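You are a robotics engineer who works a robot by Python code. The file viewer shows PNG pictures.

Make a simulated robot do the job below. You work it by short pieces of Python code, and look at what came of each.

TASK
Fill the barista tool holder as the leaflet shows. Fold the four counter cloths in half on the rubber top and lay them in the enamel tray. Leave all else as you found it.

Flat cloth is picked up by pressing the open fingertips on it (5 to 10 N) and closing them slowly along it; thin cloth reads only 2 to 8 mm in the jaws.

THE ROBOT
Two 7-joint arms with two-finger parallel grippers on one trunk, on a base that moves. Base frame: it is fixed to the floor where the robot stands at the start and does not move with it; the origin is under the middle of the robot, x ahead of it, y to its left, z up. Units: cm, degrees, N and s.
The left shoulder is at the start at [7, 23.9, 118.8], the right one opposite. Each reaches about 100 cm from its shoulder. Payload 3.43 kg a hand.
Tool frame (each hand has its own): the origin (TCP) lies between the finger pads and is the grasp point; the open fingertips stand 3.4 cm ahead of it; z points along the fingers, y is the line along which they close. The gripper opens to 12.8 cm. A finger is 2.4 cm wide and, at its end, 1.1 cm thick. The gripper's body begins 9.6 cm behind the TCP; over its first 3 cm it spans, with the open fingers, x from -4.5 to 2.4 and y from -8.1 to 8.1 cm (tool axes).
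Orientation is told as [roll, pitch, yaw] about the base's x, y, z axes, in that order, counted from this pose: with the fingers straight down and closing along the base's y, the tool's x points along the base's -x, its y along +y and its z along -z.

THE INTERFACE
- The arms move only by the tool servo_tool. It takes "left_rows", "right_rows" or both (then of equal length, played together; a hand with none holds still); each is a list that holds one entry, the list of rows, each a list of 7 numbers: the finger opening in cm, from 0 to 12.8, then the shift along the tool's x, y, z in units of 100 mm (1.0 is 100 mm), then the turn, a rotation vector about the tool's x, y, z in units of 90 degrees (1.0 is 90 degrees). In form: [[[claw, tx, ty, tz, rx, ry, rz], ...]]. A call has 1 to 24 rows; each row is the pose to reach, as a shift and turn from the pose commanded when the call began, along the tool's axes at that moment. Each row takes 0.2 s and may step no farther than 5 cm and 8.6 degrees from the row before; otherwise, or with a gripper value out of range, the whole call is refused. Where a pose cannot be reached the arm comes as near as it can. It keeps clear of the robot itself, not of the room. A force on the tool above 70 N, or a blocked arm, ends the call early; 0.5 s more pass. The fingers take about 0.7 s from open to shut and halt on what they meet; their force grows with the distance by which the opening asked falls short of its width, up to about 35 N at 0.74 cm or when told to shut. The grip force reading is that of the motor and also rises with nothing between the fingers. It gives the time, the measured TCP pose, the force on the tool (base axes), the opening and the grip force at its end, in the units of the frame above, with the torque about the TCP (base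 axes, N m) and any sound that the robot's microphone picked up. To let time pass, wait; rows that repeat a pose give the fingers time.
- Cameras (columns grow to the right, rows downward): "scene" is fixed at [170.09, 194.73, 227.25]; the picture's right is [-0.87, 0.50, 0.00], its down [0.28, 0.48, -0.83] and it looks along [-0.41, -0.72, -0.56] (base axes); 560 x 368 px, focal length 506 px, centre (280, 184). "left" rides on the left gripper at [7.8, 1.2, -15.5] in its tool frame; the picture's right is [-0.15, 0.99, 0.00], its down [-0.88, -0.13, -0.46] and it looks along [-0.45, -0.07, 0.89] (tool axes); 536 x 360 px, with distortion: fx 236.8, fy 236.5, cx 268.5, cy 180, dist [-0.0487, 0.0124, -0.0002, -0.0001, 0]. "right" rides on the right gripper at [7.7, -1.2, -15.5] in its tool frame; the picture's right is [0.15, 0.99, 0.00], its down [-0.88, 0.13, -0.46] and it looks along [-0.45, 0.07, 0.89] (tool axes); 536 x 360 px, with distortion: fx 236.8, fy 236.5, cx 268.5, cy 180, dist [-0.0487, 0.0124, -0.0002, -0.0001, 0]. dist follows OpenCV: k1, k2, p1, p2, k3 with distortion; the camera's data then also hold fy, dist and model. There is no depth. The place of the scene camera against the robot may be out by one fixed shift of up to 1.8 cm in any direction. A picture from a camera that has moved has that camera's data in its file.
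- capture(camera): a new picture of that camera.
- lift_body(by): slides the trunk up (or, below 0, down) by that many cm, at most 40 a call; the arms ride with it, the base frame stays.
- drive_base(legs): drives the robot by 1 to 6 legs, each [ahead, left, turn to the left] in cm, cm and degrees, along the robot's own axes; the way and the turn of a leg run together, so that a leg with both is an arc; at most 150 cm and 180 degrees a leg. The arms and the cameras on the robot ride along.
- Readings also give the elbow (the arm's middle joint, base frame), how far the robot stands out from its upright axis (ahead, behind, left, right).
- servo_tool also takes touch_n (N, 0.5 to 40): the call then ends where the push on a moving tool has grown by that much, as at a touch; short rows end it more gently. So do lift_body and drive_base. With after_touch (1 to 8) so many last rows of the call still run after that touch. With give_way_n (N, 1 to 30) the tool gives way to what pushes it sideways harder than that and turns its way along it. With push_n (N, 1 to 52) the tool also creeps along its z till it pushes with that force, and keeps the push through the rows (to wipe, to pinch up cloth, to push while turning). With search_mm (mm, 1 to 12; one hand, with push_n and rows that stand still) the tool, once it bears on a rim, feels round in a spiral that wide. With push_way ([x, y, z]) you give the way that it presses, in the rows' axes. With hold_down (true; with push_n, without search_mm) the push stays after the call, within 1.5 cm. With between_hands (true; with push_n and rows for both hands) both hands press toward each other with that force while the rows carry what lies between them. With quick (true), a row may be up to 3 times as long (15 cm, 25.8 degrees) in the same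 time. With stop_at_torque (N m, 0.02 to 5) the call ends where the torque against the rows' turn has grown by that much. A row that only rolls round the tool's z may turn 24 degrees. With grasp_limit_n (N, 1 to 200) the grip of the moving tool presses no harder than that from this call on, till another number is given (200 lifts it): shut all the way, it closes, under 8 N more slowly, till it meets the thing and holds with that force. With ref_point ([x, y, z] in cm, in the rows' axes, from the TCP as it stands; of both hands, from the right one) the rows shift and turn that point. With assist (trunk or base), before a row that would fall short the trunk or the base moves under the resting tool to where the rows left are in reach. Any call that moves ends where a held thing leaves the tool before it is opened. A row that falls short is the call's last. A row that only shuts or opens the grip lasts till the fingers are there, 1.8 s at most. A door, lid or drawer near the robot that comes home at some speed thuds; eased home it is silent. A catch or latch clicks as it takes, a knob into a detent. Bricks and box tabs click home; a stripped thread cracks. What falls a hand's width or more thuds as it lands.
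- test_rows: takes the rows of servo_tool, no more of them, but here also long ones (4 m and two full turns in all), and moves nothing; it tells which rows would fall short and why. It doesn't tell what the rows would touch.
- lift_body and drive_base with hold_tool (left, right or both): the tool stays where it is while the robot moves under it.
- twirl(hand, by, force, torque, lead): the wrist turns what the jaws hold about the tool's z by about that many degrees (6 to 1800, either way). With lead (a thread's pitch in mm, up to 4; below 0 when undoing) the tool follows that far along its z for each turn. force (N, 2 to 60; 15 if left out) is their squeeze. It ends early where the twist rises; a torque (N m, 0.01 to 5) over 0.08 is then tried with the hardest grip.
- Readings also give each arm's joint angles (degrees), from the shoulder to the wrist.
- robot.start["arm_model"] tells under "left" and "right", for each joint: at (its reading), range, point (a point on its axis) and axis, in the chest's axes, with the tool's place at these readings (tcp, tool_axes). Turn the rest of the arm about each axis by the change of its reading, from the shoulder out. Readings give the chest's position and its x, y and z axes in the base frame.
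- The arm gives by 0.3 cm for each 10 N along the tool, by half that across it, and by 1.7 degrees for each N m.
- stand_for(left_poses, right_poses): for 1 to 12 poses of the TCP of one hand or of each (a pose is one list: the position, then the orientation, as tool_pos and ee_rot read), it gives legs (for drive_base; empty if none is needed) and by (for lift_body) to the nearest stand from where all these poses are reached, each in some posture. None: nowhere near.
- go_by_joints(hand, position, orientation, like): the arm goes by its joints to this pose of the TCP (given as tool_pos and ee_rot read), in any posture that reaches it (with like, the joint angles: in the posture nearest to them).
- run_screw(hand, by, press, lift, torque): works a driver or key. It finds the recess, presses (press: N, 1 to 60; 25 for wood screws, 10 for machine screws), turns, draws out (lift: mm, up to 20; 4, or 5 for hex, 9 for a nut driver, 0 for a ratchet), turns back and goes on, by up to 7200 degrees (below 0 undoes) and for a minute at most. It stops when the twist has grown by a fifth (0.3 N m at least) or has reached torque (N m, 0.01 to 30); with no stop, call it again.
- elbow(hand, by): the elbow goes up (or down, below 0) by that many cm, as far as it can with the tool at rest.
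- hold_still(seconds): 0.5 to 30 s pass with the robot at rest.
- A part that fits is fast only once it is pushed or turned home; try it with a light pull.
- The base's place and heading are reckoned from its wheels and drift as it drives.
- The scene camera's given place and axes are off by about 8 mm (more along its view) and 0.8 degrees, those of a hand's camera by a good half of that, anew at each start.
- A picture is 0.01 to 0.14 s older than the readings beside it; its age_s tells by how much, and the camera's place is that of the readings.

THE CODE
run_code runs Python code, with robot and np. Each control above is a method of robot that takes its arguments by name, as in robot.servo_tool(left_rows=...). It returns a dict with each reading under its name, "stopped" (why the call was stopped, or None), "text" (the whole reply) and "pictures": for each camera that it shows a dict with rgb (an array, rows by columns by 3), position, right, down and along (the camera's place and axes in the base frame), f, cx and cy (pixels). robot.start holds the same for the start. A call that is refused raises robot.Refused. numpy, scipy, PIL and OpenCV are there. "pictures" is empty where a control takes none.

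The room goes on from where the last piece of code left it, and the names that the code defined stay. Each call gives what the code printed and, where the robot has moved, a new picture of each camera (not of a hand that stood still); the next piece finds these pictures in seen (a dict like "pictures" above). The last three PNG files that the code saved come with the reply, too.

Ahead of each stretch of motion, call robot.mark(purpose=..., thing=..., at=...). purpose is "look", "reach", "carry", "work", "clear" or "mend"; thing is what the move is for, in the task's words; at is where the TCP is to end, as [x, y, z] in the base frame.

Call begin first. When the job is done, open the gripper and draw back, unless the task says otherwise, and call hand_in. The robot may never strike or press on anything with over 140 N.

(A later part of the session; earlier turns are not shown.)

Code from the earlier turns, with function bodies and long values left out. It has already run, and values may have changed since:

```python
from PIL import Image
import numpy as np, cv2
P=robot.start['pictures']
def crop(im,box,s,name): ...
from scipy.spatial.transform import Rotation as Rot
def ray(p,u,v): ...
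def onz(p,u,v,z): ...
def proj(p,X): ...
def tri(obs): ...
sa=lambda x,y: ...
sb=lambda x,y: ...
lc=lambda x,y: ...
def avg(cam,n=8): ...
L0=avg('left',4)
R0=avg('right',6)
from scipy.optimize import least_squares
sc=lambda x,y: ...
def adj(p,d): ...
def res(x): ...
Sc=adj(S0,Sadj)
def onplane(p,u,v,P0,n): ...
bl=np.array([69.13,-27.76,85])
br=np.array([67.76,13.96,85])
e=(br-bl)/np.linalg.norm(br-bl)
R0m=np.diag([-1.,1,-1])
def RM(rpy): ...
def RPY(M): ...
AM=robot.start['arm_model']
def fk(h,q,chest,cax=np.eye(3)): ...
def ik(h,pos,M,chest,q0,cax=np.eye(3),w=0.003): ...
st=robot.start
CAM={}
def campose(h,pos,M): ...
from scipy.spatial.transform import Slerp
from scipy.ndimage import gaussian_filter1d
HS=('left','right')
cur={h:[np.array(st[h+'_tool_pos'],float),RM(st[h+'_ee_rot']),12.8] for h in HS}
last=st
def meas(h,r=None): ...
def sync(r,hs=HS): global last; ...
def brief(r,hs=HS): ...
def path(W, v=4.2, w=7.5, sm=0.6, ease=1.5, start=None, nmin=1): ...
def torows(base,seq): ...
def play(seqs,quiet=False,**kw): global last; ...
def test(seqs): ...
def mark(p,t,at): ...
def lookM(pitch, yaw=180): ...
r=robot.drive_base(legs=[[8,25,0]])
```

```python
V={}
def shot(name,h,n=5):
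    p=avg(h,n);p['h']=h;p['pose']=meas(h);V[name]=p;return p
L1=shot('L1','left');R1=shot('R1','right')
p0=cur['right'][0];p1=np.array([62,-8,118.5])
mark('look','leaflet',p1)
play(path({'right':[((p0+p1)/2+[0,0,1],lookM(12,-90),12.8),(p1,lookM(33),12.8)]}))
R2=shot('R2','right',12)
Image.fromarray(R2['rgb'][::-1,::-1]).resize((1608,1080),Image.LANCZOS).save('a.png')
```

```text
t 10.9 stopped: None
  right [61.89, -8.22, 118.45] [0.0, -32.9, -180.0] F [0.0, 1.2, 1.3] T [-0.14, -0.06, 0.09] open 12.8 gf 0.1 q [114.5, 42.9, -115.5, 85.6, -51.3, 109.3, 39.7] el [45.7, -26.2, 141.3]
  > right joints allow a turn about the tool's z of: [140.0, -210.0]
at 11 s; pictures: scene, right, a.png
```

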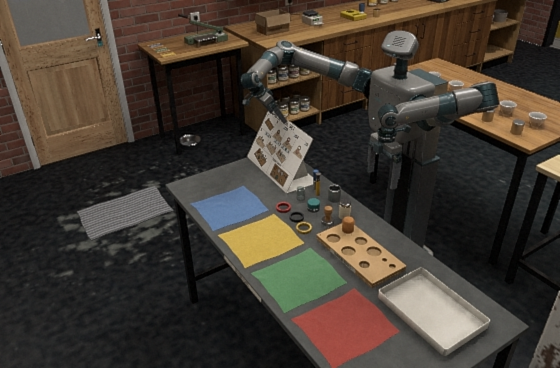

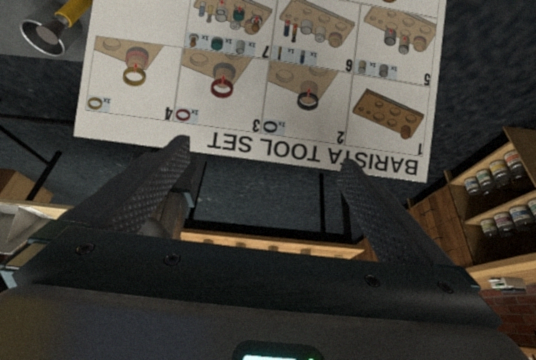

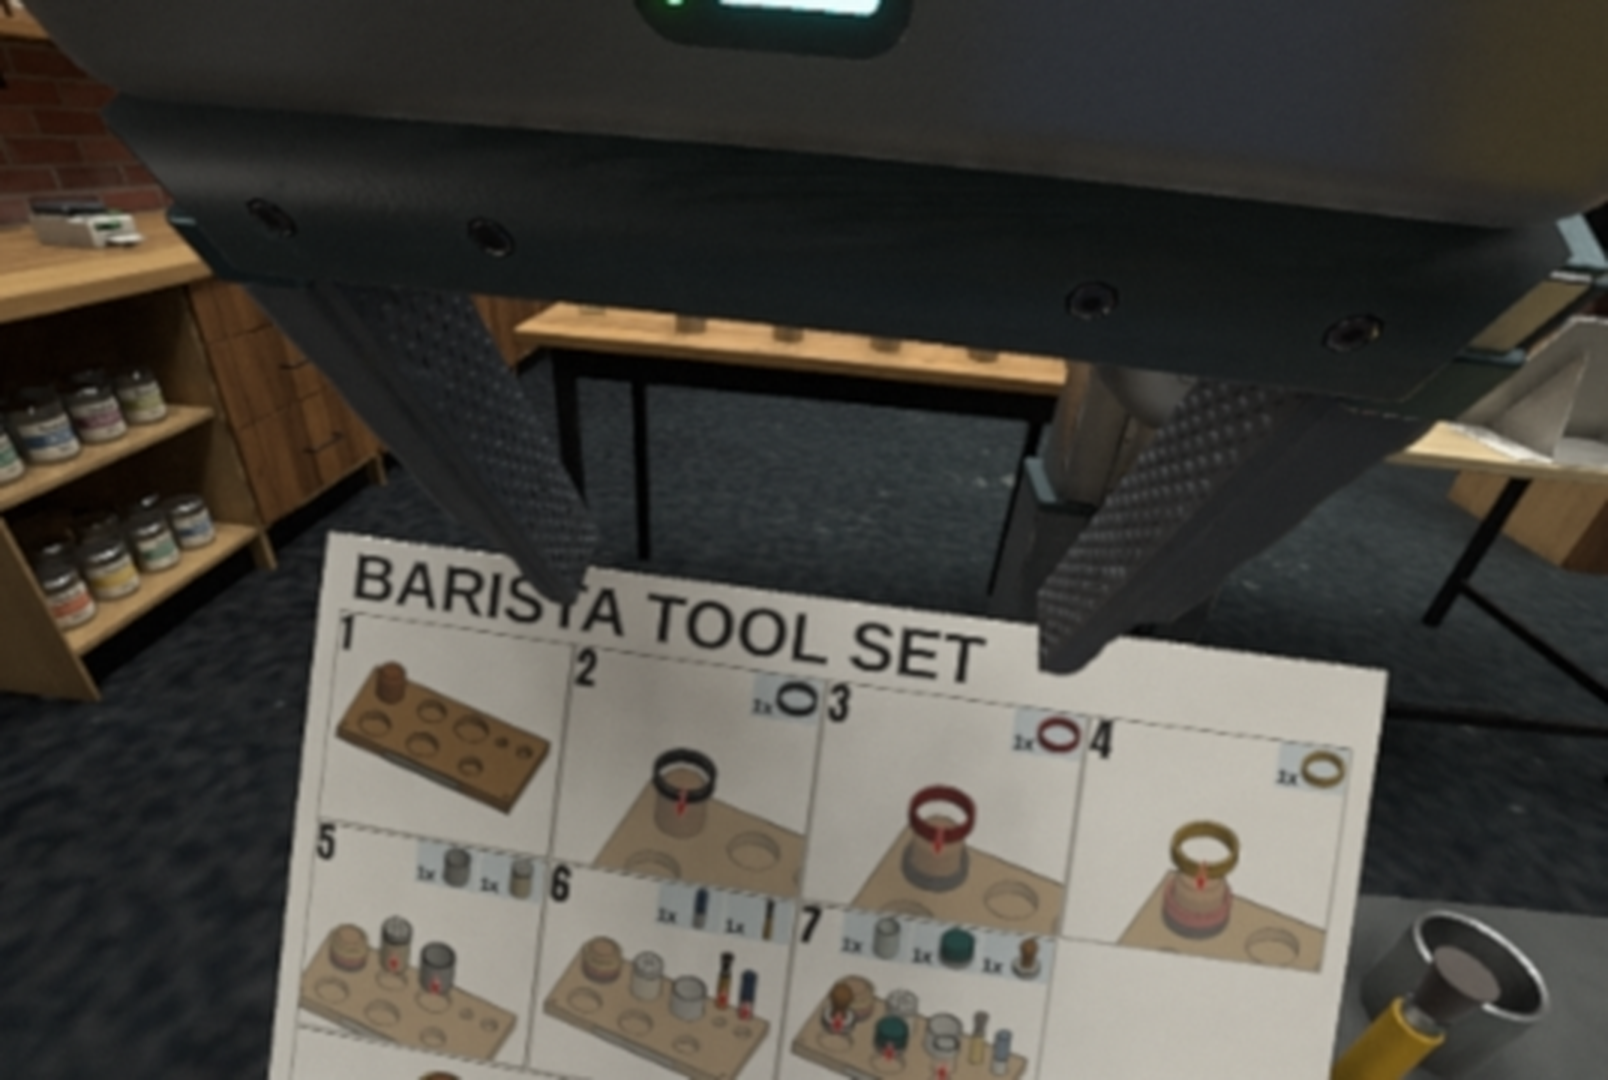

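```python
im=R2['rgb'][::-1,::-1].copy()
crop(im,(90,265,360,360),6,'a.png')
crop(L1['rgb'],(0,60,380,240),4.2,'b.png')
crop(R1['rgb'],(200,110,380,260),7,'c.png')
```

```text
at 11 s; pictures: a.png, b.png, c.png
```

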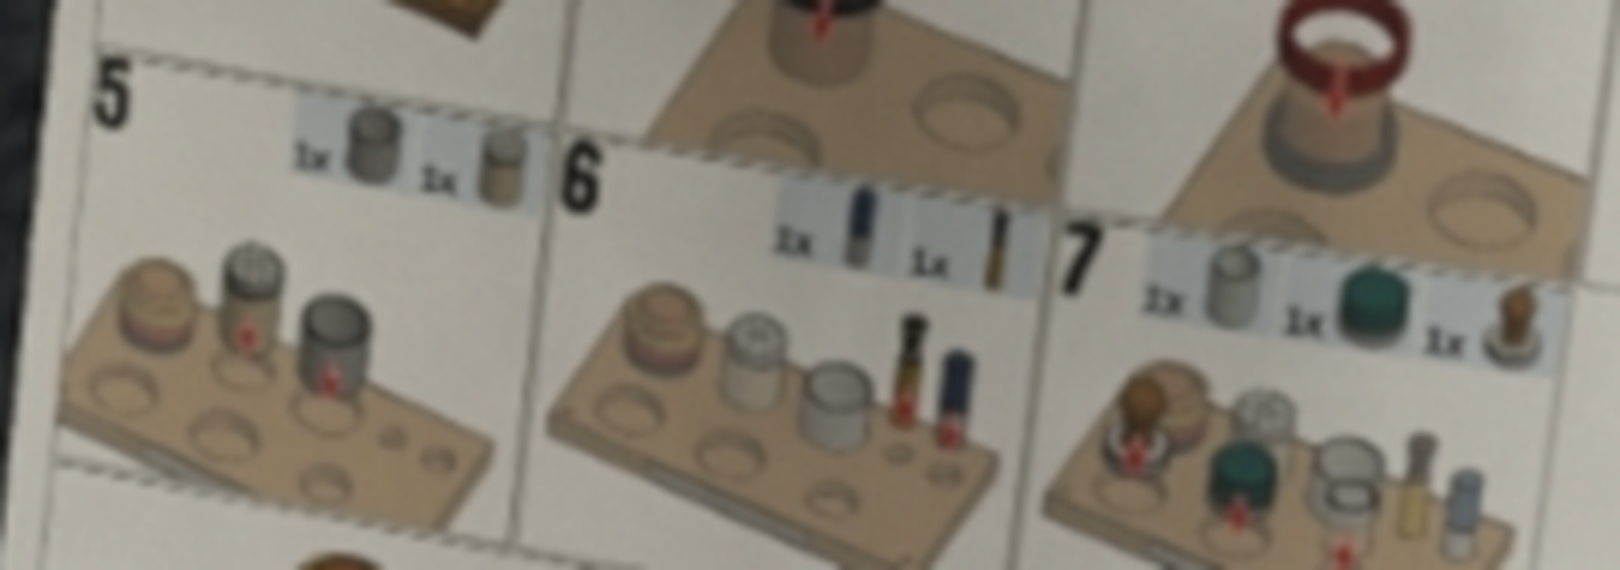

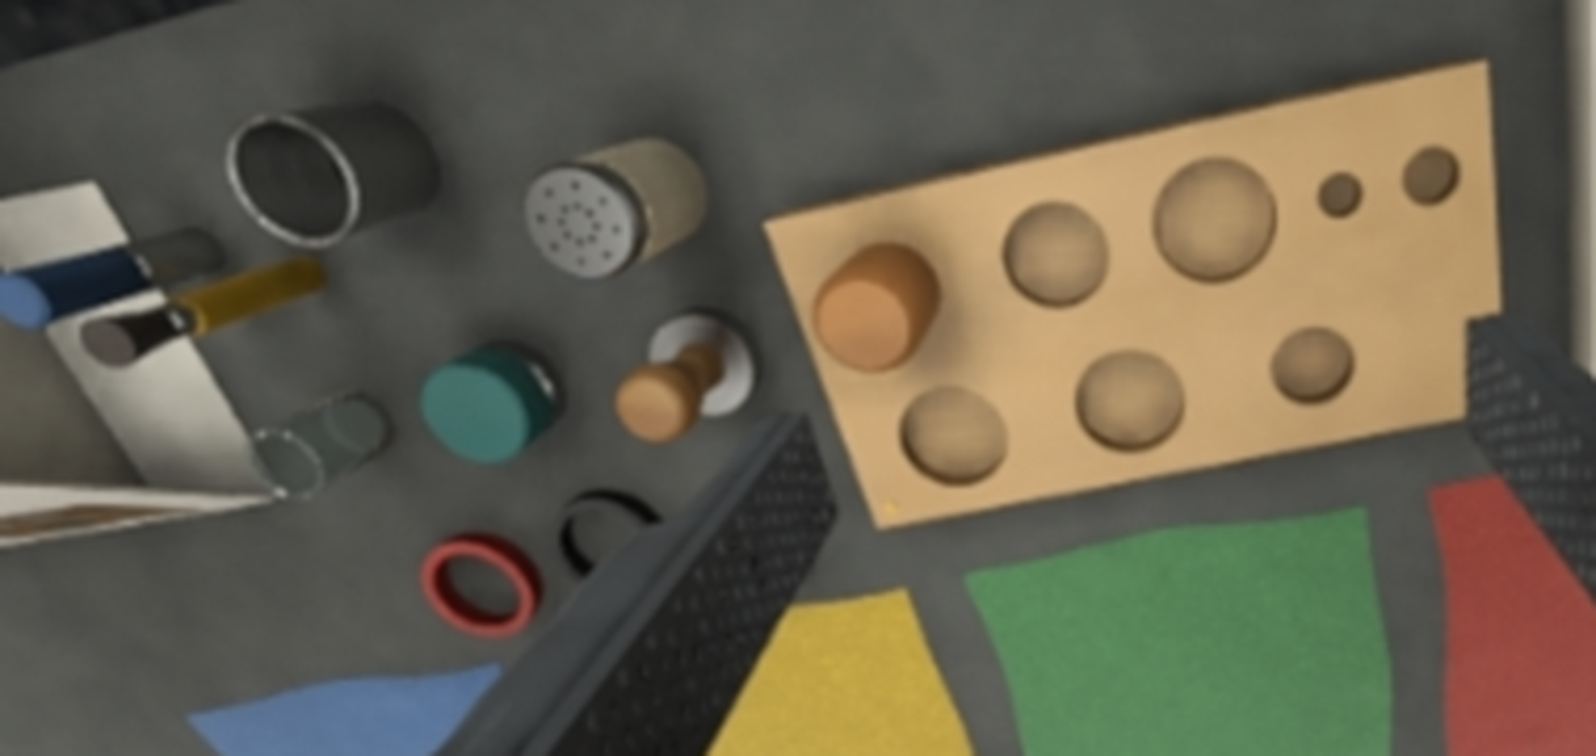

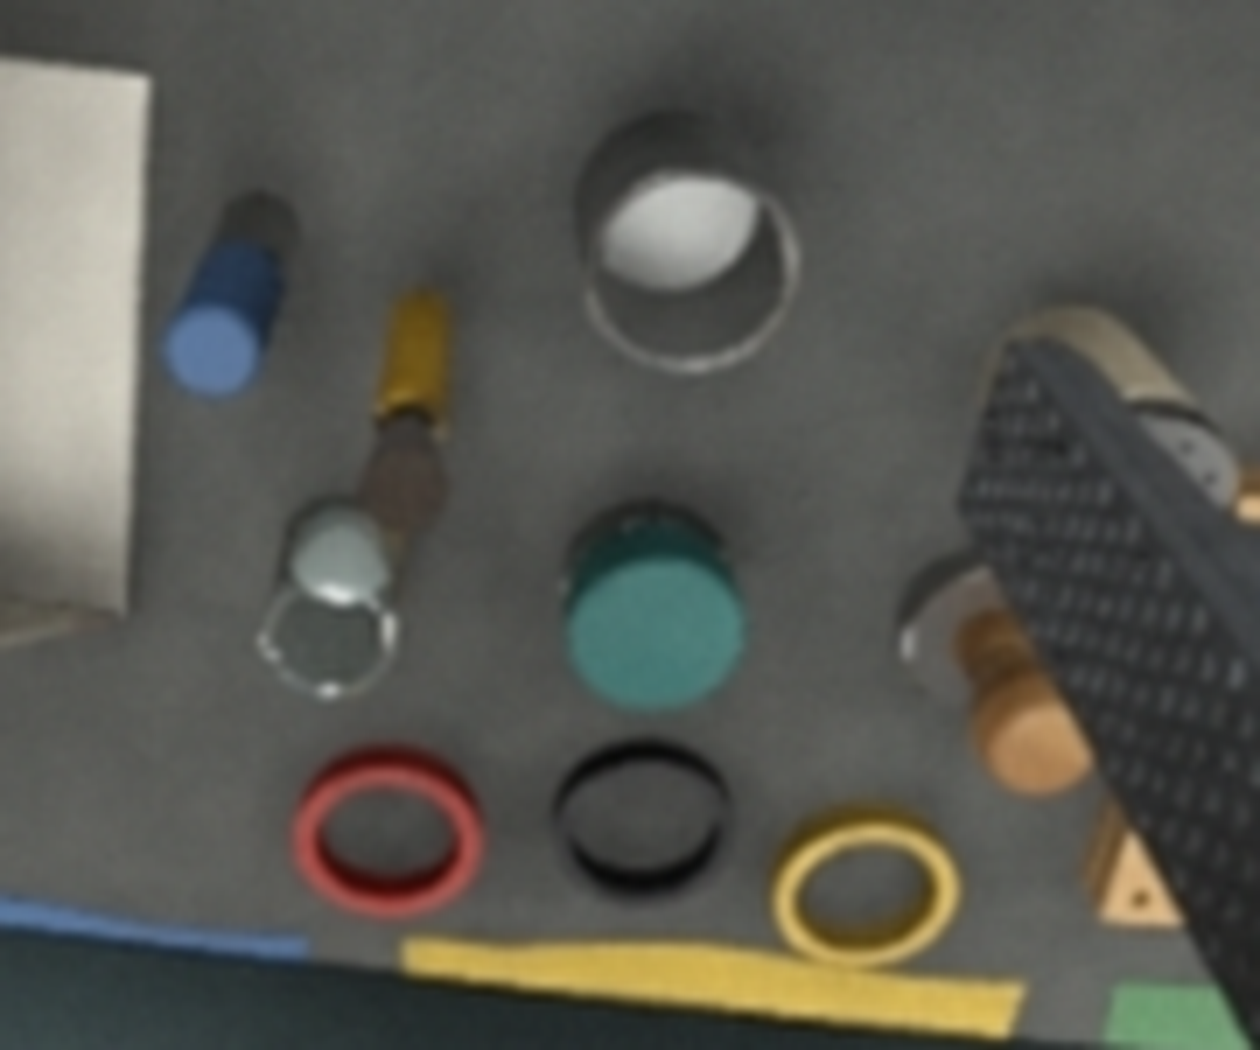

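```python
from scipy.ndimage import map_coordinates, gaussian_filter
HE={'left':np.zeros(6),'right':np.zeros(6)}
for n_,p_,h_ in (('L0',L0,'left'),('R0',R0,'right')):
    p_['h']=h_;p_['pose']=(np.array(st[h_+'_tool_pos']),RM(st[h_+'_ee_rot']));V[n_]=p_
def cal(p,he=None,dv=None):
    he=HE[p['h']] if he is None else he
    if dv is None: dv=p.get('dv',np.zeros(6))
    M=p['pose'][1];q=dict(p)
    Rm=Rot.from_rotvec(np.radians(M@he[3:]+dv[3:])).as_matrix()
    q['position']=p['position']+M@he[:3]+dv[:3]
    for k in('right','down','along'):q[k]=Rm@p[k]
    return q
def und(p,uv):
    K=np.array([[p['f'],0,p['cx']],[0,p['fy'],p['cy']],[0,0,1]])
    return cv2.undistortPoints(np.array(uv,float).reshape(-1,1,2),K,np.array(p['dist']))[:,0]
def dirs(p,xy): return p['along']+xy[:,:1]*p['right']+xy[:,1:]*p['down']
def circ(c,n=72):
    a=np.linspace(0,2*np.pi,n,endpoint=False);return np.stack([c[0]+c[3]*np.cos(a),c[1]+c[3]*np.sin(a),c[2]+0*a],1)
def edges(p,c,win=2.5,arc=None,thr=4,n=72,sign=0,mask=None):
    q=cal(p);X=circ(c,n);uv=proj(q,X);c2=np.array(c,float);c2[3]+=.05;nv=proj(q,circ(c2,n))-uv
    tg=np.roll(uv,-1,0)-np.roll(uv,1,0);nn=np.c_[tg[:,1],-tg[:,0]];nn/=np.linalg.norm(nn,axis=1)[:,None];nn*=np.sign((nn*nv).sum(1))[:,None]
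    im=p['rgb'].astype(float);s=np.arange(-win-1,win+1.01,.1);out=[]
    for i in range(n):
        if arc is not None and not ((i*360/n-arc[0])%360<=(arc[1]-arc[0])):continue
        if not(3<uv[i,0]<532 and 3<uv[i,1]<356):continue
        if mask is not None and mask[int(uv[i,1]),int(uv[i,0])]:continue
        pts_=uv[i]+s[:,None]*nn[i]
        pr=np.stack([map_coordinates(im[:,:,k],[pts_[:,1],pts_[:,0]],order=1) for k in range(3)],1)
        g=gaussian_filter1d(pr,6,axis=0,order=1,mode='nearest')*10
        m=np.linalg.norm(g,axis=1)/1.732
        if sign: m=m*(np.sign(g.sum(1))==sign)
        j=10+np.argmax(m[10:-10])
        if m[j]>thr and 10<j<len(s)-11: out.append(pts_[j])
    return np.array(out).reshape(-1,2)
def cres(q,xy,c):
    d=dirs(q,xy);t=(c[2]-q['position'][2])/d[:,2];X=q['position'][:2]+t[:,None]*d[:,:2]
    return (np.linalg.norm(X-c[:2],axis=1)-c[3])*q['f']/t
def fit1(p,c,it=3,win=2.5,fixr=False,**kw):
    c=np.array(c,float);q=cal(p)
    for i in range(it):
        e=edges(p,c,win=win if i==0 else min(win,2),**kw);xy=und(p,e)
        s=least_squares(lambda x:cres(q,xy,np.array([x[0],x[1],c[2],c[3] if fixr else x[2]])),c[[0,1,3]],loss='cauchy',f_scale=.4);c[[0,1]]=s.x[:2]
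        if not fixr:c[3]=s.x[2]
    return c,e,float(np.median(abs(s.fun)))
from PIL import ImageDraw
def show(p,box,s,name,cs=(),es=(),pts=(),gam=1):
    im=p['rgb'] if gam==1 else (255*(p['rgb']/255.)**gam).astype(np.uint8)
    i=Image.fromarray(im).crop(box);i=i.resize((int(i.width*s),int(i.height*s)),Image.BICUBIC);d=ImageDraw.Draw(i);q=cal(p) if 'h' in p else p
    f=lambda uv:(np.array(uv).reshape(-1,2)+.5-box[:2])*s
    for c in cs:
        w=f(proj(q,circ(c)))
        for k in range(0,72,2): d.line([tuple(w[k]),tuple(w[k+1])],fill=(0,255,0))
    for e in es:
        for u,v in f(e):d.ellipse([u-1,v-1,u+1,v+1],fill=(255,0,255))
    for X in pts:
        for u,v in f(proj(q,X)):d.line([u-5,v,u+5,v],fill=(0,255,255));d.line([u,v-5,u,v+5],fill=(0,255,255))
    i.save(name)
b1=lambda x,y:(x/4.2-.5,60+y/4.2-.5)
C={};ZT=85.0;ZH=87.9
for n,uv,z,r in [('h_shaker',b1(1056,254),ZH,2.7),('h_cup',b1(1214,219),ZH,3.2),('h_brush',b1(1340,194),ZH,1.1),('h_blue',b1(1431,175),ZH,1.4),('h_tamper',b1(953,435),ZH,2.9),('h_teal',b1(1130,400),ZH,2.9),('h_glass',b1(1313,365),ZH,2.2),('red',b1(478,590),86.4,3.4),('teal',b1(475,415),89.5,2.8),('shaker',b1(582,222),93.1,2.6),('cup',b1(292,181),91.5,3.1),('post',b1(862,325),93.6,2.2)]:
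    c=np.r_[onz(cal(L1),*uv,z),r];c,e,er=fit1(L1,c);C[n]=c;print(n,c,len(e),round(er,2))
show(L1,(0,60,380,240),4.2,'a.png',C.values())
show(R1,(200,110,536,270),4.6,'b.png',C.values())
show(L0,(100,80,536,260),3.6,'c.png',C.values())
```

```text
h_shaker [60.56 64.44 87.9   2.75] 72 0.02
h_cup [60.06 72.67 87.9   3.16] 72 0.02
h_brush [59.67 79.01 87.9   1.11] 72 0.02
h_blue [59.4  83.54 87.9   1.42] 72 0.01
h_tamper [69.61 56.96 87.9   3.03] 72 0.09
h_teal [69.03 66.97 87.9   3.03] 72 0.09
h_glass [68.43 77.01 87.9   2.23] 72 0.09
red [75.59 24.5  86.4   3.08] 71 0.29
teal [63.7  31.74 89.5   2.83] 72 0.12
shaker [54.55 43.64 93.1   2.45] 72 0.1
cup [50.55 29.76 91.5   2.62] 72 0.14
post [61.23 55.42 93.6   2.25] 62 0.21
at 11 s; pictures: a.png, b.png, c.png
```

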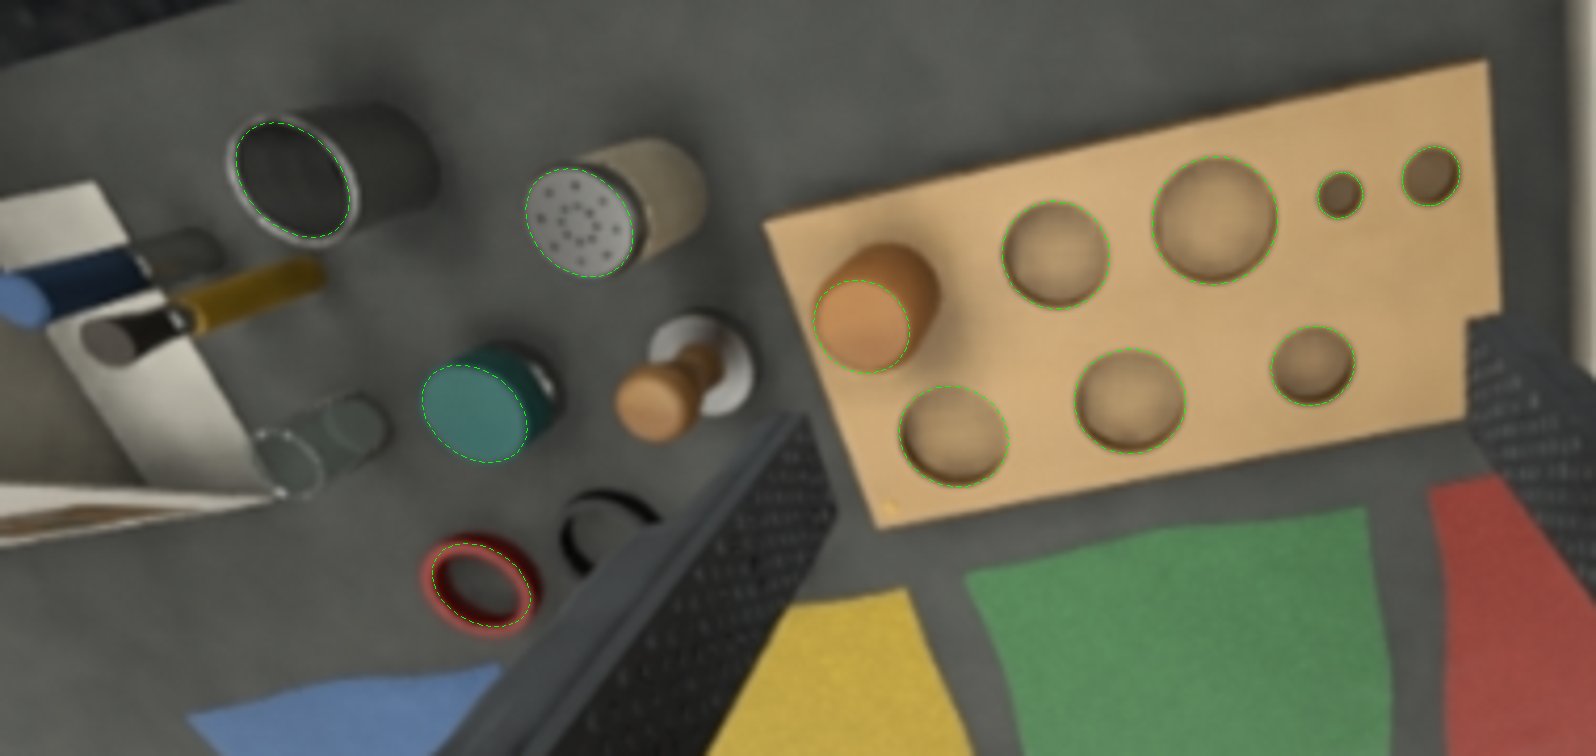

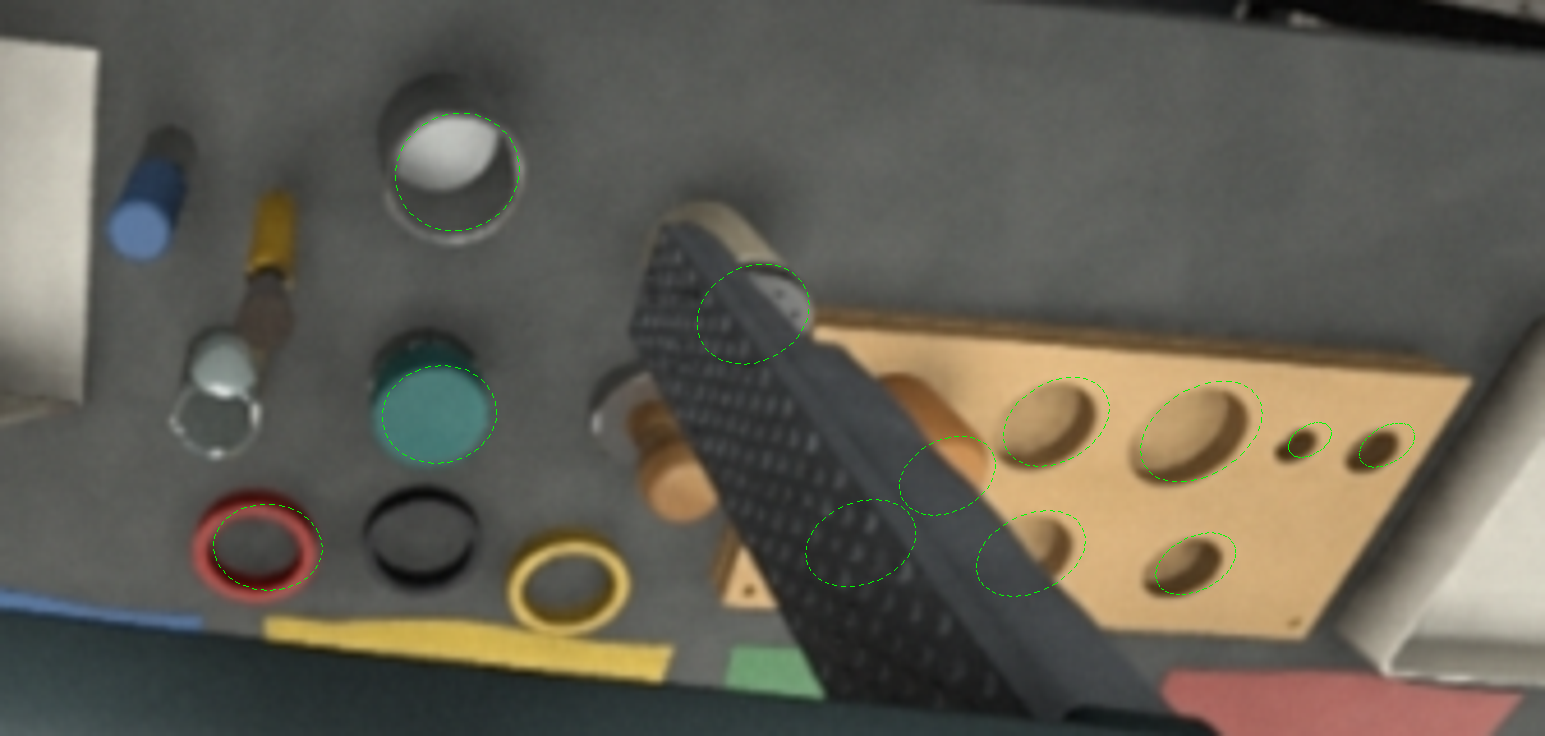

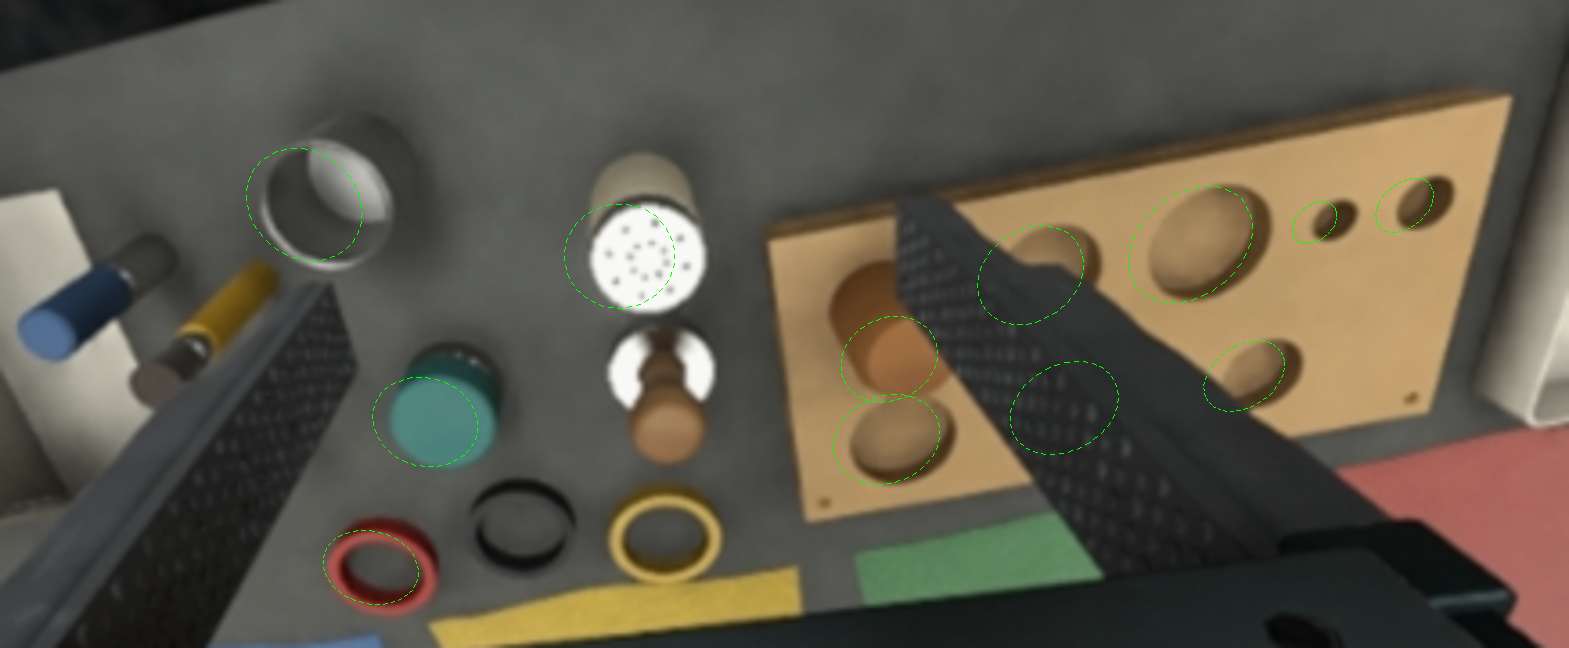

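```python
M90=RM([0,0,-90])
A=lambda *a:np.array(a,float)
s=path({'left':[(A(66,55,114),RM([0,0,-70]),12.8),(A(73.8,34,98),M90,9.5)]});test(s)
mark('reach','black ring',[73.8,34,88.7])
play(path({'left':[(A(66,55,114),RM([0,0,-70]),12.8)]}))
L2=shot('L2','left')
play(path({'left':[(A(73.8,34.1,99),M90,10)]}))
L3=shot('L3','left')
show(L2,(0,0,536,270),3,'a.png',C.values())
show(L3,(0,0,536,270),3,'b.png',C.values())
```

```text
TEST 18 left hand would fall short: row 14, 15, 16, 17, 18 (row 14: joint 1, 2 at its end (1 is at the shoulder); short by 1.5 cm and 1.0 degrees; another posture of the arm reaches the last pose; with assist the robot looks for a place from which the rows are in reach)
t 13.7 stopped: None
  left [65.96, 54.67, 114.05] [0.2, -0.1, -70.2] F [-0.3, 0.1, 0.4] T [-0.01, -0.04, 0.01] open 12.8 gf 0.0 q [-47.0, 138.8, 40.8, 106.6, 116.7, -66.4, -23.9] el [41.4, 75.4, 149.9]
  > left joints allow a turn about the tool's z of: [150.0, -200.0]
t 15.8 stopped: None
  left [69.6, 44.75, 106.92] [0.2, 0.0, -79.6] F [0.2, -0.6, 0.0] T [0.11, 0.03, 0.0] open 11.4 gf 0.1 q [-66.0, 146.3, 57.2, 101.0, 106.7, -68.4, -20.9] el [49.8, 70.2, 142.2]
  > left hand out of reach, approached as far as the arm can: row 4 (row 4: joint 1, 2 at its end (1 is at the shoulder); short by 0.6 cm and 0.0 degrees)
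  > left joints allow a turn about the tool's z of: [150.0, -190.0]
at 16 s; pictures: scene, left, a.png, b.png
```

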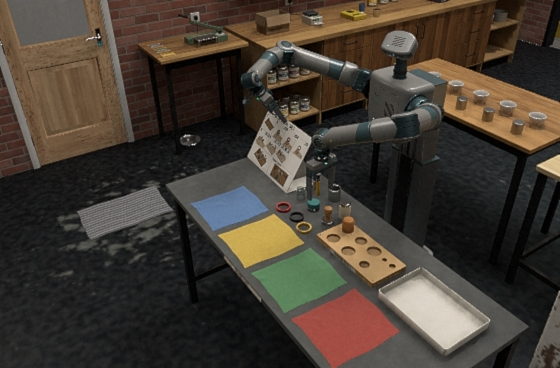

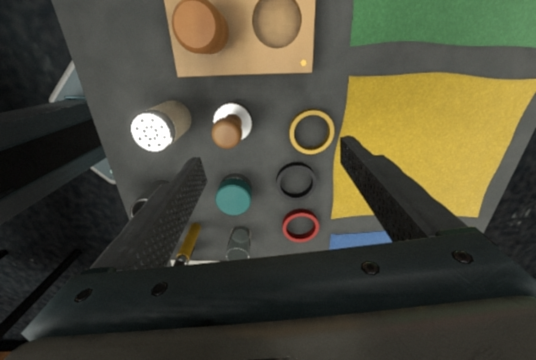

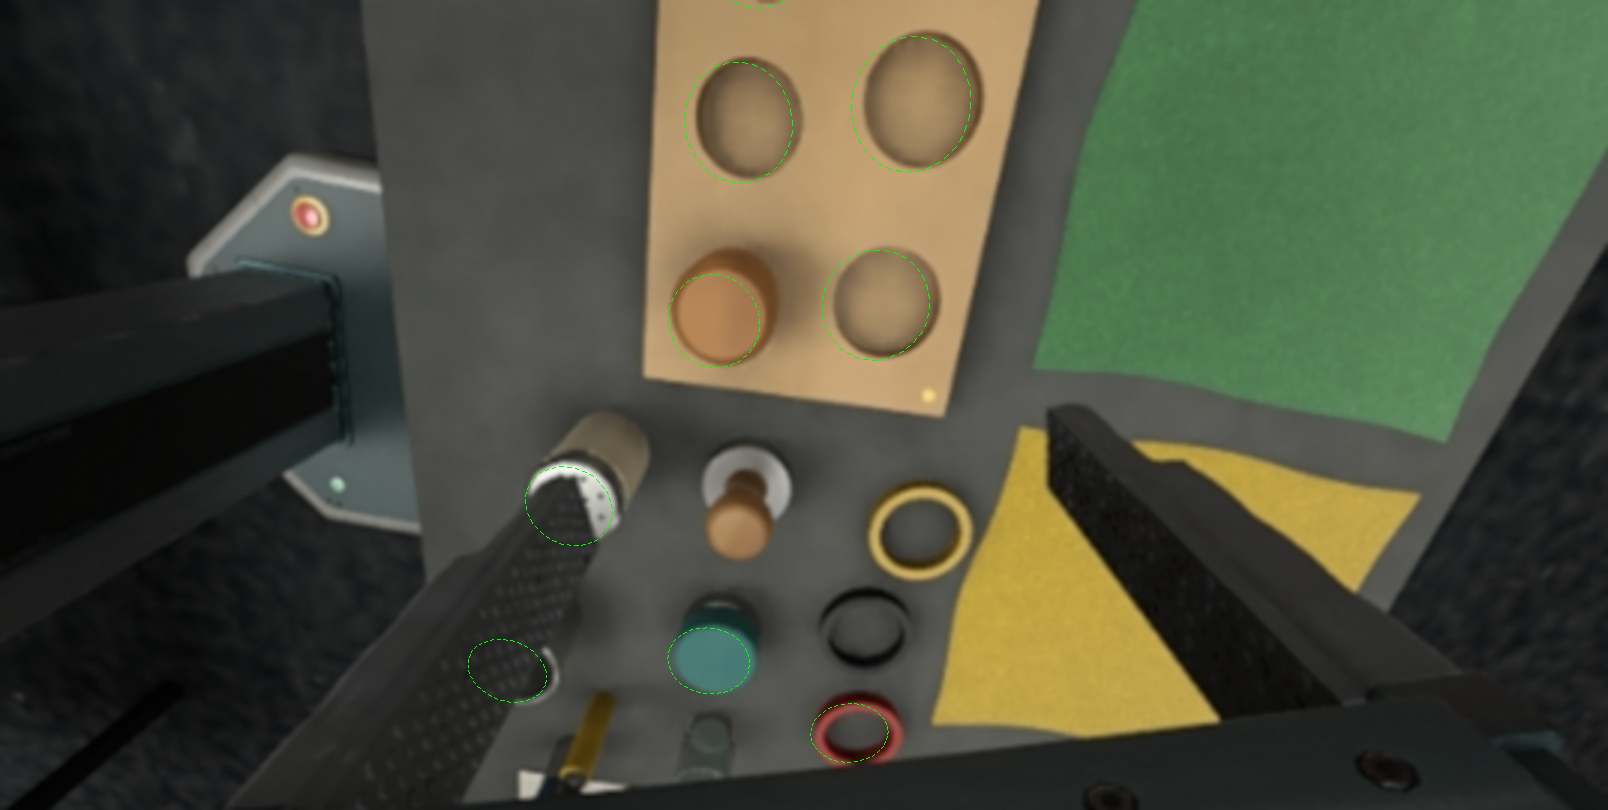

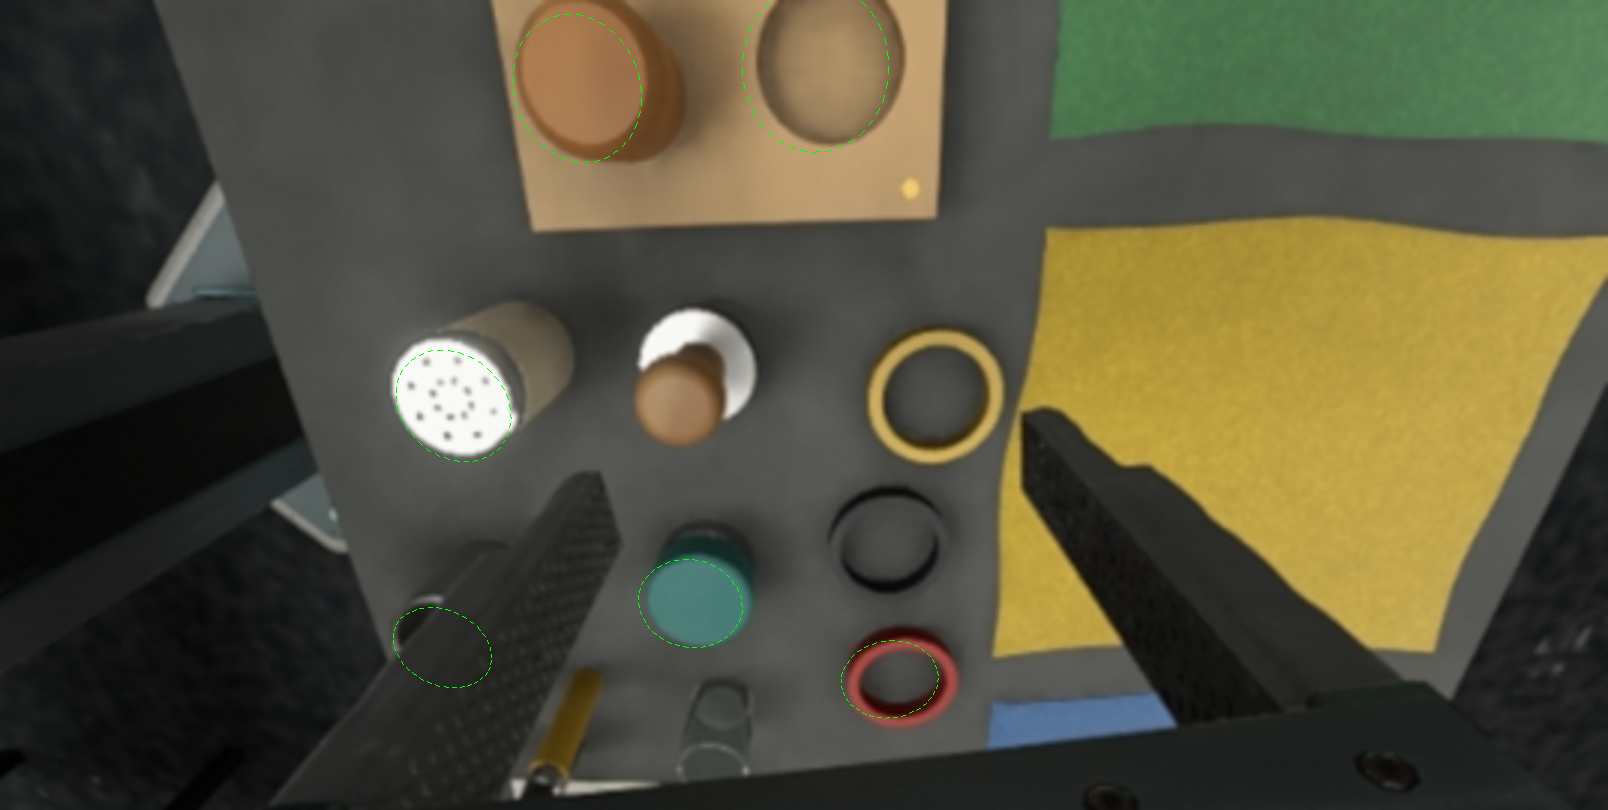

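```python
sync(last,['left'])
def play(seqs,quiet=False,check=True,**kw):
    global last
    hs=list(seqs);N=len(seqs[hs[0]]);nc=int(np.ceil(N/24));b=np.linspace(0,N,nc+1).astype(int)
    if check:
        idx=np.unique(np.linspace(0,N-1,min(N,24)).round().astype(int))
        t=robot.test_rows(**{h+'_rows':[torows(cur[h],[seqs[h][i] for i in idx])] for h in hs})['text']
        if 'fall short' in t: raise RuntimeError(t)
    for i in range(nc):
        a={h+'_rows':[torows(cur[h],seqs[h][b[i]:b[i+1]])] for h in hs}
        r=robot.servo_tool(**a,**kw);last=r
        for h in hs: cur[h]=list(seqs[h][b[i+1]-1])
        if r['stopped'] or 'out of reach' in r['text']:
            sync(r,hs);brief(r,hs)
            if not ('touch_n' in kw and 'out of reach' not in r['text']): raise RuntimeError('stopped')
            return r
    if not quiet:brief(r,hs)
    return r
OBS={}
def add(v,n,c=None,**kw):
    cc,e,er=fit1(V[v],C[n] if c is None else c,**kw);OBS[v,n]=und(V[v],e);print(v,n,cc,len(e),round(er,2));return cc
def sh(c,dx,dy):return c+A(dx,dy,0,0)
for n in('h_shaker','h_cup','h_brush','h_blue','h_tamper','h_teal','h_glass','teal','shaker'):add('L1',n)
for n in('h_shaker','h_tamper','h_teal'):add('L2',n,sh(C[n],.5,.2))
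add('L2','teal',sh(C['teal'],.3,.1));add('L3','teal',sh(C['teal'],.45,.15));add('L3','h_tamper',sh(C['h_tamper'],.5,.2));add('L3','shaker',sh(C['shaker'],0,.2))
for n in('h_cup','h_brush','h_blue','h_glass'):add('R1',n,sh(C[n],.1,-.6))
add('R1','teal',sh(C['teal'],0,-.4))
def bundle(pv=0.04,pr=0.08,verbose=True,extra=None):
    global ZH
    names=sorted({n for v,n in OBS});vs=sorted({v for v,n in OBS})
    def unpack(x):
        he={'left':x[:6],'right':x[6:12]};cs=x[13:13+4*len(names)].reshape(-1,4);dv=x[13+4*len(names):].reshape(-1,6);return he,x[12],cs,dv
    def f(x):
        he,zh,cs,dv=unpack(x);r=[];Q={v:cal(V[v],he[V[v]['h']],dv[i]) for i,v in enumerate(vs)}
        for (v,n),xy in OBS.items():
            e=cres(Q[v],xy,cs[names.index(n)]);r.append(np.arcsinh(e/.3)*.3/.15/np.sqrt(max(len(e)/6,1)))
        r.append([(cs[i,2]-zh)/.005 for i,n in enumerate(names) if n.startswith('h_')])
        for h in HS:r+=[he[h][:3]/.3,he[h][3:]/.4]
        r+=[dv[:,:3].ravel()/pv,dv[:,3:].ravel()/pr,[(cs[i,2]-C0z.get(n,C[n][2]))/C0s.get(n,1.5) for i,n in enumerate(names)]]
        if extra:r.append(extra(he))
        return np.concatenate(r)
    x0=np.r_[HE['left'],HE['right'],ZH,np.concatenate([C[n] for n in names]),np.concatenate([V[v].get('dv',np.zeros(6)) for v in vs])]
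    s=least_squares(f,x0,max_nfev=25);he,zh,cs,dv=unpack(s.x);cov=np.linalg.pinv(s.jac.T@s.jac);sd=np.sqrt(np.diag(cov))
    HE.update({h:he[h].copy() for h in HS});ZH=zh
    for i,v in enumerate(vs):V[v]['dv']=dv[i].copy()
    for i,n in enumerate(names):C[n]=cs[i].copy()
    print('cost',round(s.cost,1),'HE',HE,'sd',sd[:6],'ZH',round(zh,2),round(sd[12],2))
    if verbose:
        for i,n in enumerate(names):print(' ',n,C[n],sd[13+4*i:17+4*i])
        for v in vs:print(' ',v,V[v]['dv'])
C0z={};C0s={}
bundle()
chest=np.array(last['chest position']);cax=np.array(last['chest axes']).T
print(chest)
for pos in [A(72,42,112),A(74,34,88.7),A(76,24.5,88.7),A(61,56,101),A(50.6,30,92),A(53.5,17,97),A(59.5,84,100),A(68.5,77,93)]:
    for q0 in ([85,35,-80,90,100,-80,-20],[85,35,-80,90,-80,80,160]):
        q,er=ik('left',pos,M90,chest,A(*q0),cax);print(pos,q.round(),round(er,2),fk('left',q,chest,cax)[2][3])
```

```text
L1 h_shaker [60.56 64.44 87.9   2.75] 72 0.02
L1 h_cup [60.06 72.67 87.9   3.16] 72 0.02
L1 h_brush [59.67 79.01 87.9   1.11] 72 0.02
L1 h_blue [59.39 83.54 87.9   1.42] 72 0.02
L1 h_tamper [69.61 56.96 87.9   3.03] 72 0.09
L1 h_teal [69.03 66.97 87.9   3.03] 72 0.09
L1 h_glass [68.43 77.01 87.9   2.23] 72 0.09
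L1 teal [63.7  31.74 89.5   2.83] 72 0.12
L1 shaker [54.55 43.64 93.1   2.45] 72 0.08
L2 h_shaker [61.05 64.75 87.9   2.76] 72 0.07
L2 h_tamper [70.18 57.24 87.9   3.05] 72 0.09
L2 h_teal [69.59 67.3  87.9   3.06] 72 0.02
L2 teal [64.13 32.02 89.5   2.84] 72 0.16
L3 teal [64.19 31.97 89.5   2.83] 72 0.33
L3 h_tamper [70.21 57.26 87.9   3.06] 50 0.07
L3 shaker [54.56 44.02 93.1   2.52] 71 0.1
R1 h_cup [60.48 72.12 87.9   3.09] 72 0.11
R1 h_brush [60.16 78.5  87.9   1.01] 72 0.13
R1 h_blue [59.92 83.01 87.9   1.33] 72 0.02
R1 h_glass [68.85 76.41 87.9   2.16] 72 0.12
R1 teal [63.89 31.37 89.5   2.82] 72 0.11
cost 83.6 HE {'left': array([-0.21, -0.28,  0.13, -0.06, -0.36,  0.07]), 'right': array([ 0.01,  0.18, -0.  , -0.06, -0.32, -0.2 ])} sd [0.12 0.15 0.21 0.14 0.13 0.25] ZH 88.19 0.26
  h_blue [59.91 83.19 88.19  1.38] [0.16 0.15 0.26 0.01]
  h_brush [60.17 78.69 88.19  1.07] [0.15 0.13 0.26 0.01]
  h_cup [60.54 72.37 88.19  3.12] [0.13 0.12 0.26 0.02]
  h_glass [68.9  76.7  88.19  2.2 ] [0.16 0.15 0.26 0.01]
  h_shaker [61.03 64.2  88.19  2.73] [0.11 0.1  0.26 0.01]
  h_tamper [70.06 56.75 88.19  3.02] [0.13 0.12 0.26 0.01]
  h_teal [69.47 66.71 88.19  3.02] [0.14 0.13 0.26 0.01]
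  shaker [54.9  43.93 94.    2.42] [0.08 0.08 0.25 0.01]
  teal [64.07 31.7  89.76  2.82] [0.13 0.13 0.26 0.02]
  L1 [ 0.   -0.    0.03 -0.03 -0.02 -0.04]
  L2 [ 0.   -0.01 -0.02  0.01  0.    0.04]
  L3 [-0.    0.01 -0.01  0.   -0.03 -0.01]
  R1 [-0.    0.    0.    0.   -0.01  0.01]
[  8.48  24.89 128.7 ]
[ 72.  42. 112.] [ 95.  34. -87.  93.  94. -96. -30.] 0.0 [ 52.61  69.48 132.05]
[ 72.  42. 112.] [ 95.  34. -87.  93. -86.  96. 150.] 0.0 [ 52.61  69.48 132.05]
[74.  34.  88.7] [ 78.  21. -96.  81.  80. -78. -29.] 0.0 [ 55.29  61.16 119.81]
[74.  34.  88.7] [  78.   21.  -96.   81. -100.   78.  151.] 0.0 [ 55.29  61.16 119.81]
[76.  24.5 88.7] [ 78.   8. -96.  67.  82. -78. -29.] 0.0 [ 57.07  51.55 119.65]
[76.  24.5 88.7] [ 78.   8. -96.  67. -98.  78. 151.] 0.0 [ 57.07  51.55 119.65]
[ 61.  56. 101.] [ 84.  58. -88. 116.  85. -88. -31.] 0.0 [ 40.75  83.05 126.03]
[ 61.  56. 101.] [ 84.  58. -88. 116. -95.  88. 149.] 0.0 [ 40.75  83.05 126.03]
[50.6 30.  92. ] [ 74.  25. -95. 125.  71. -89.  11.] 0.0 [ 53.84  63.61 117.5 ]
[50.6 30.  92. ] [  46.   23.  -62.  123. -122.  112.  169.] 3.31 [ 45.28  62.59 101.47]
[53.5 17.  97. ] [ 82.   7. -94. 109.  81. -88.  13.] 0.0 [ 57.66  50.5  122.58]
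[53.5 17.  97. ] [  55.    5.  -65.  104. -120.  112.  169.] 5.3 [ 51.31  49.3  105.53]
[ 59.5  84.  100. ] [ 80.  79. -86.  95.  88. -84. -74.] 0.0 [ 26.42  90.07 127.16]
[ 59.5  84.  100. ] [ 80.  79. -86.  95. -92.  84. 106.] 0.0 [ 26.42  90.07 127.15]
[68.5 77.  93. ] [ 77.  64. -90.  84.  86. -78. -69.] 0.0 [ 36.63  85.56 124.03]
[68.5 77.  93. ] [ 77.  64. -90.  84. -94.  78. 111.] 0.0 [ 36.63  85.56 124.02]
at 16 s; pictures: none, as the robot has not moved
```

```python
mark('mend','black ring',[70,44,113])
for pos in [A(70,44,113),A(64,52,115),A(58,60,116),A(52,66,117)]:
    q,er=ik('left',pos,RM([0,0,-80]),chest,A(90,40,-85,95,95,-90,-25),cax)
    mark('mend','black ring',pos)
    try:
        r=robot.go_by_joints(hand='left',position=list(map(float,pos)),orientation=[0,0,-80],like=list(map(float,q)));sync(r,['left']);brief(r,['left']);break
    except robot.Refused as ex: print(pos,q.round(),ex)
```

```text
t 24.6 stopped: None
  left [69.98, 44.03, 113.03] [-0.1, 0.0, -79.9] F [0.3, -0.3, 0.1] T [0.05, 0.05, -0.01] open 11.4 gf 0.0 q [94.5, 37.2, -83.3, 98.6, 94.9, -98.6, -17.6] el [51.1, 72.0, 131.5]
at 25 s; pictures: scene, left
```

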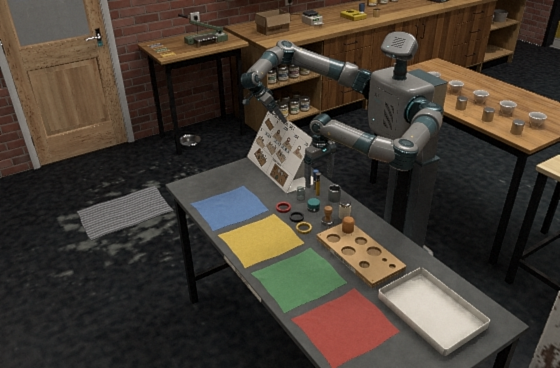

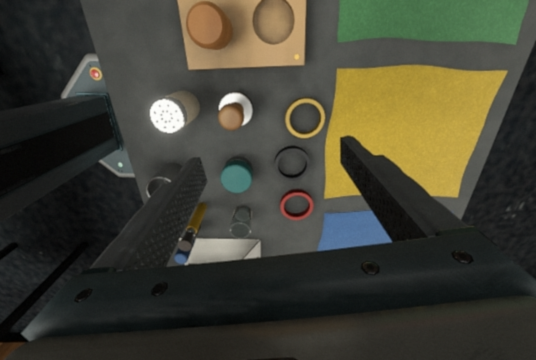

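```python
cur['left'][2]=11.4
L4=shot('L4','left')
mark('reach','black ring',[74.3,33.7,88.8])
play(path({'left':[(A(74.3,33.8,95),M90,9.0)]}))
L5=shot('L5','left')
show(L5,(100,20,440,270),4.5,'a.png',C.values())
show(L4,(120,0,400,270),4.4,'b.png',C.values())
```

```text
t 26.7 stopped: None
  left [74.3, 33.72, 94.89] [0.1, 0.1, -90.0] F [0.2, -0.1, -0.2] T [0.03, 0.05, 0.01] open 9.11 gf 0.0 q [80.7, 22.4, -90.4, 84.3, 81.5, -85.1, -27.5] el [55.4, 62.0, 122.1]
  > left joints allow a turn about the tool's z of: [140.0, -200.0]
at 27 s; pictures: scene, left, a.png, b.png
```

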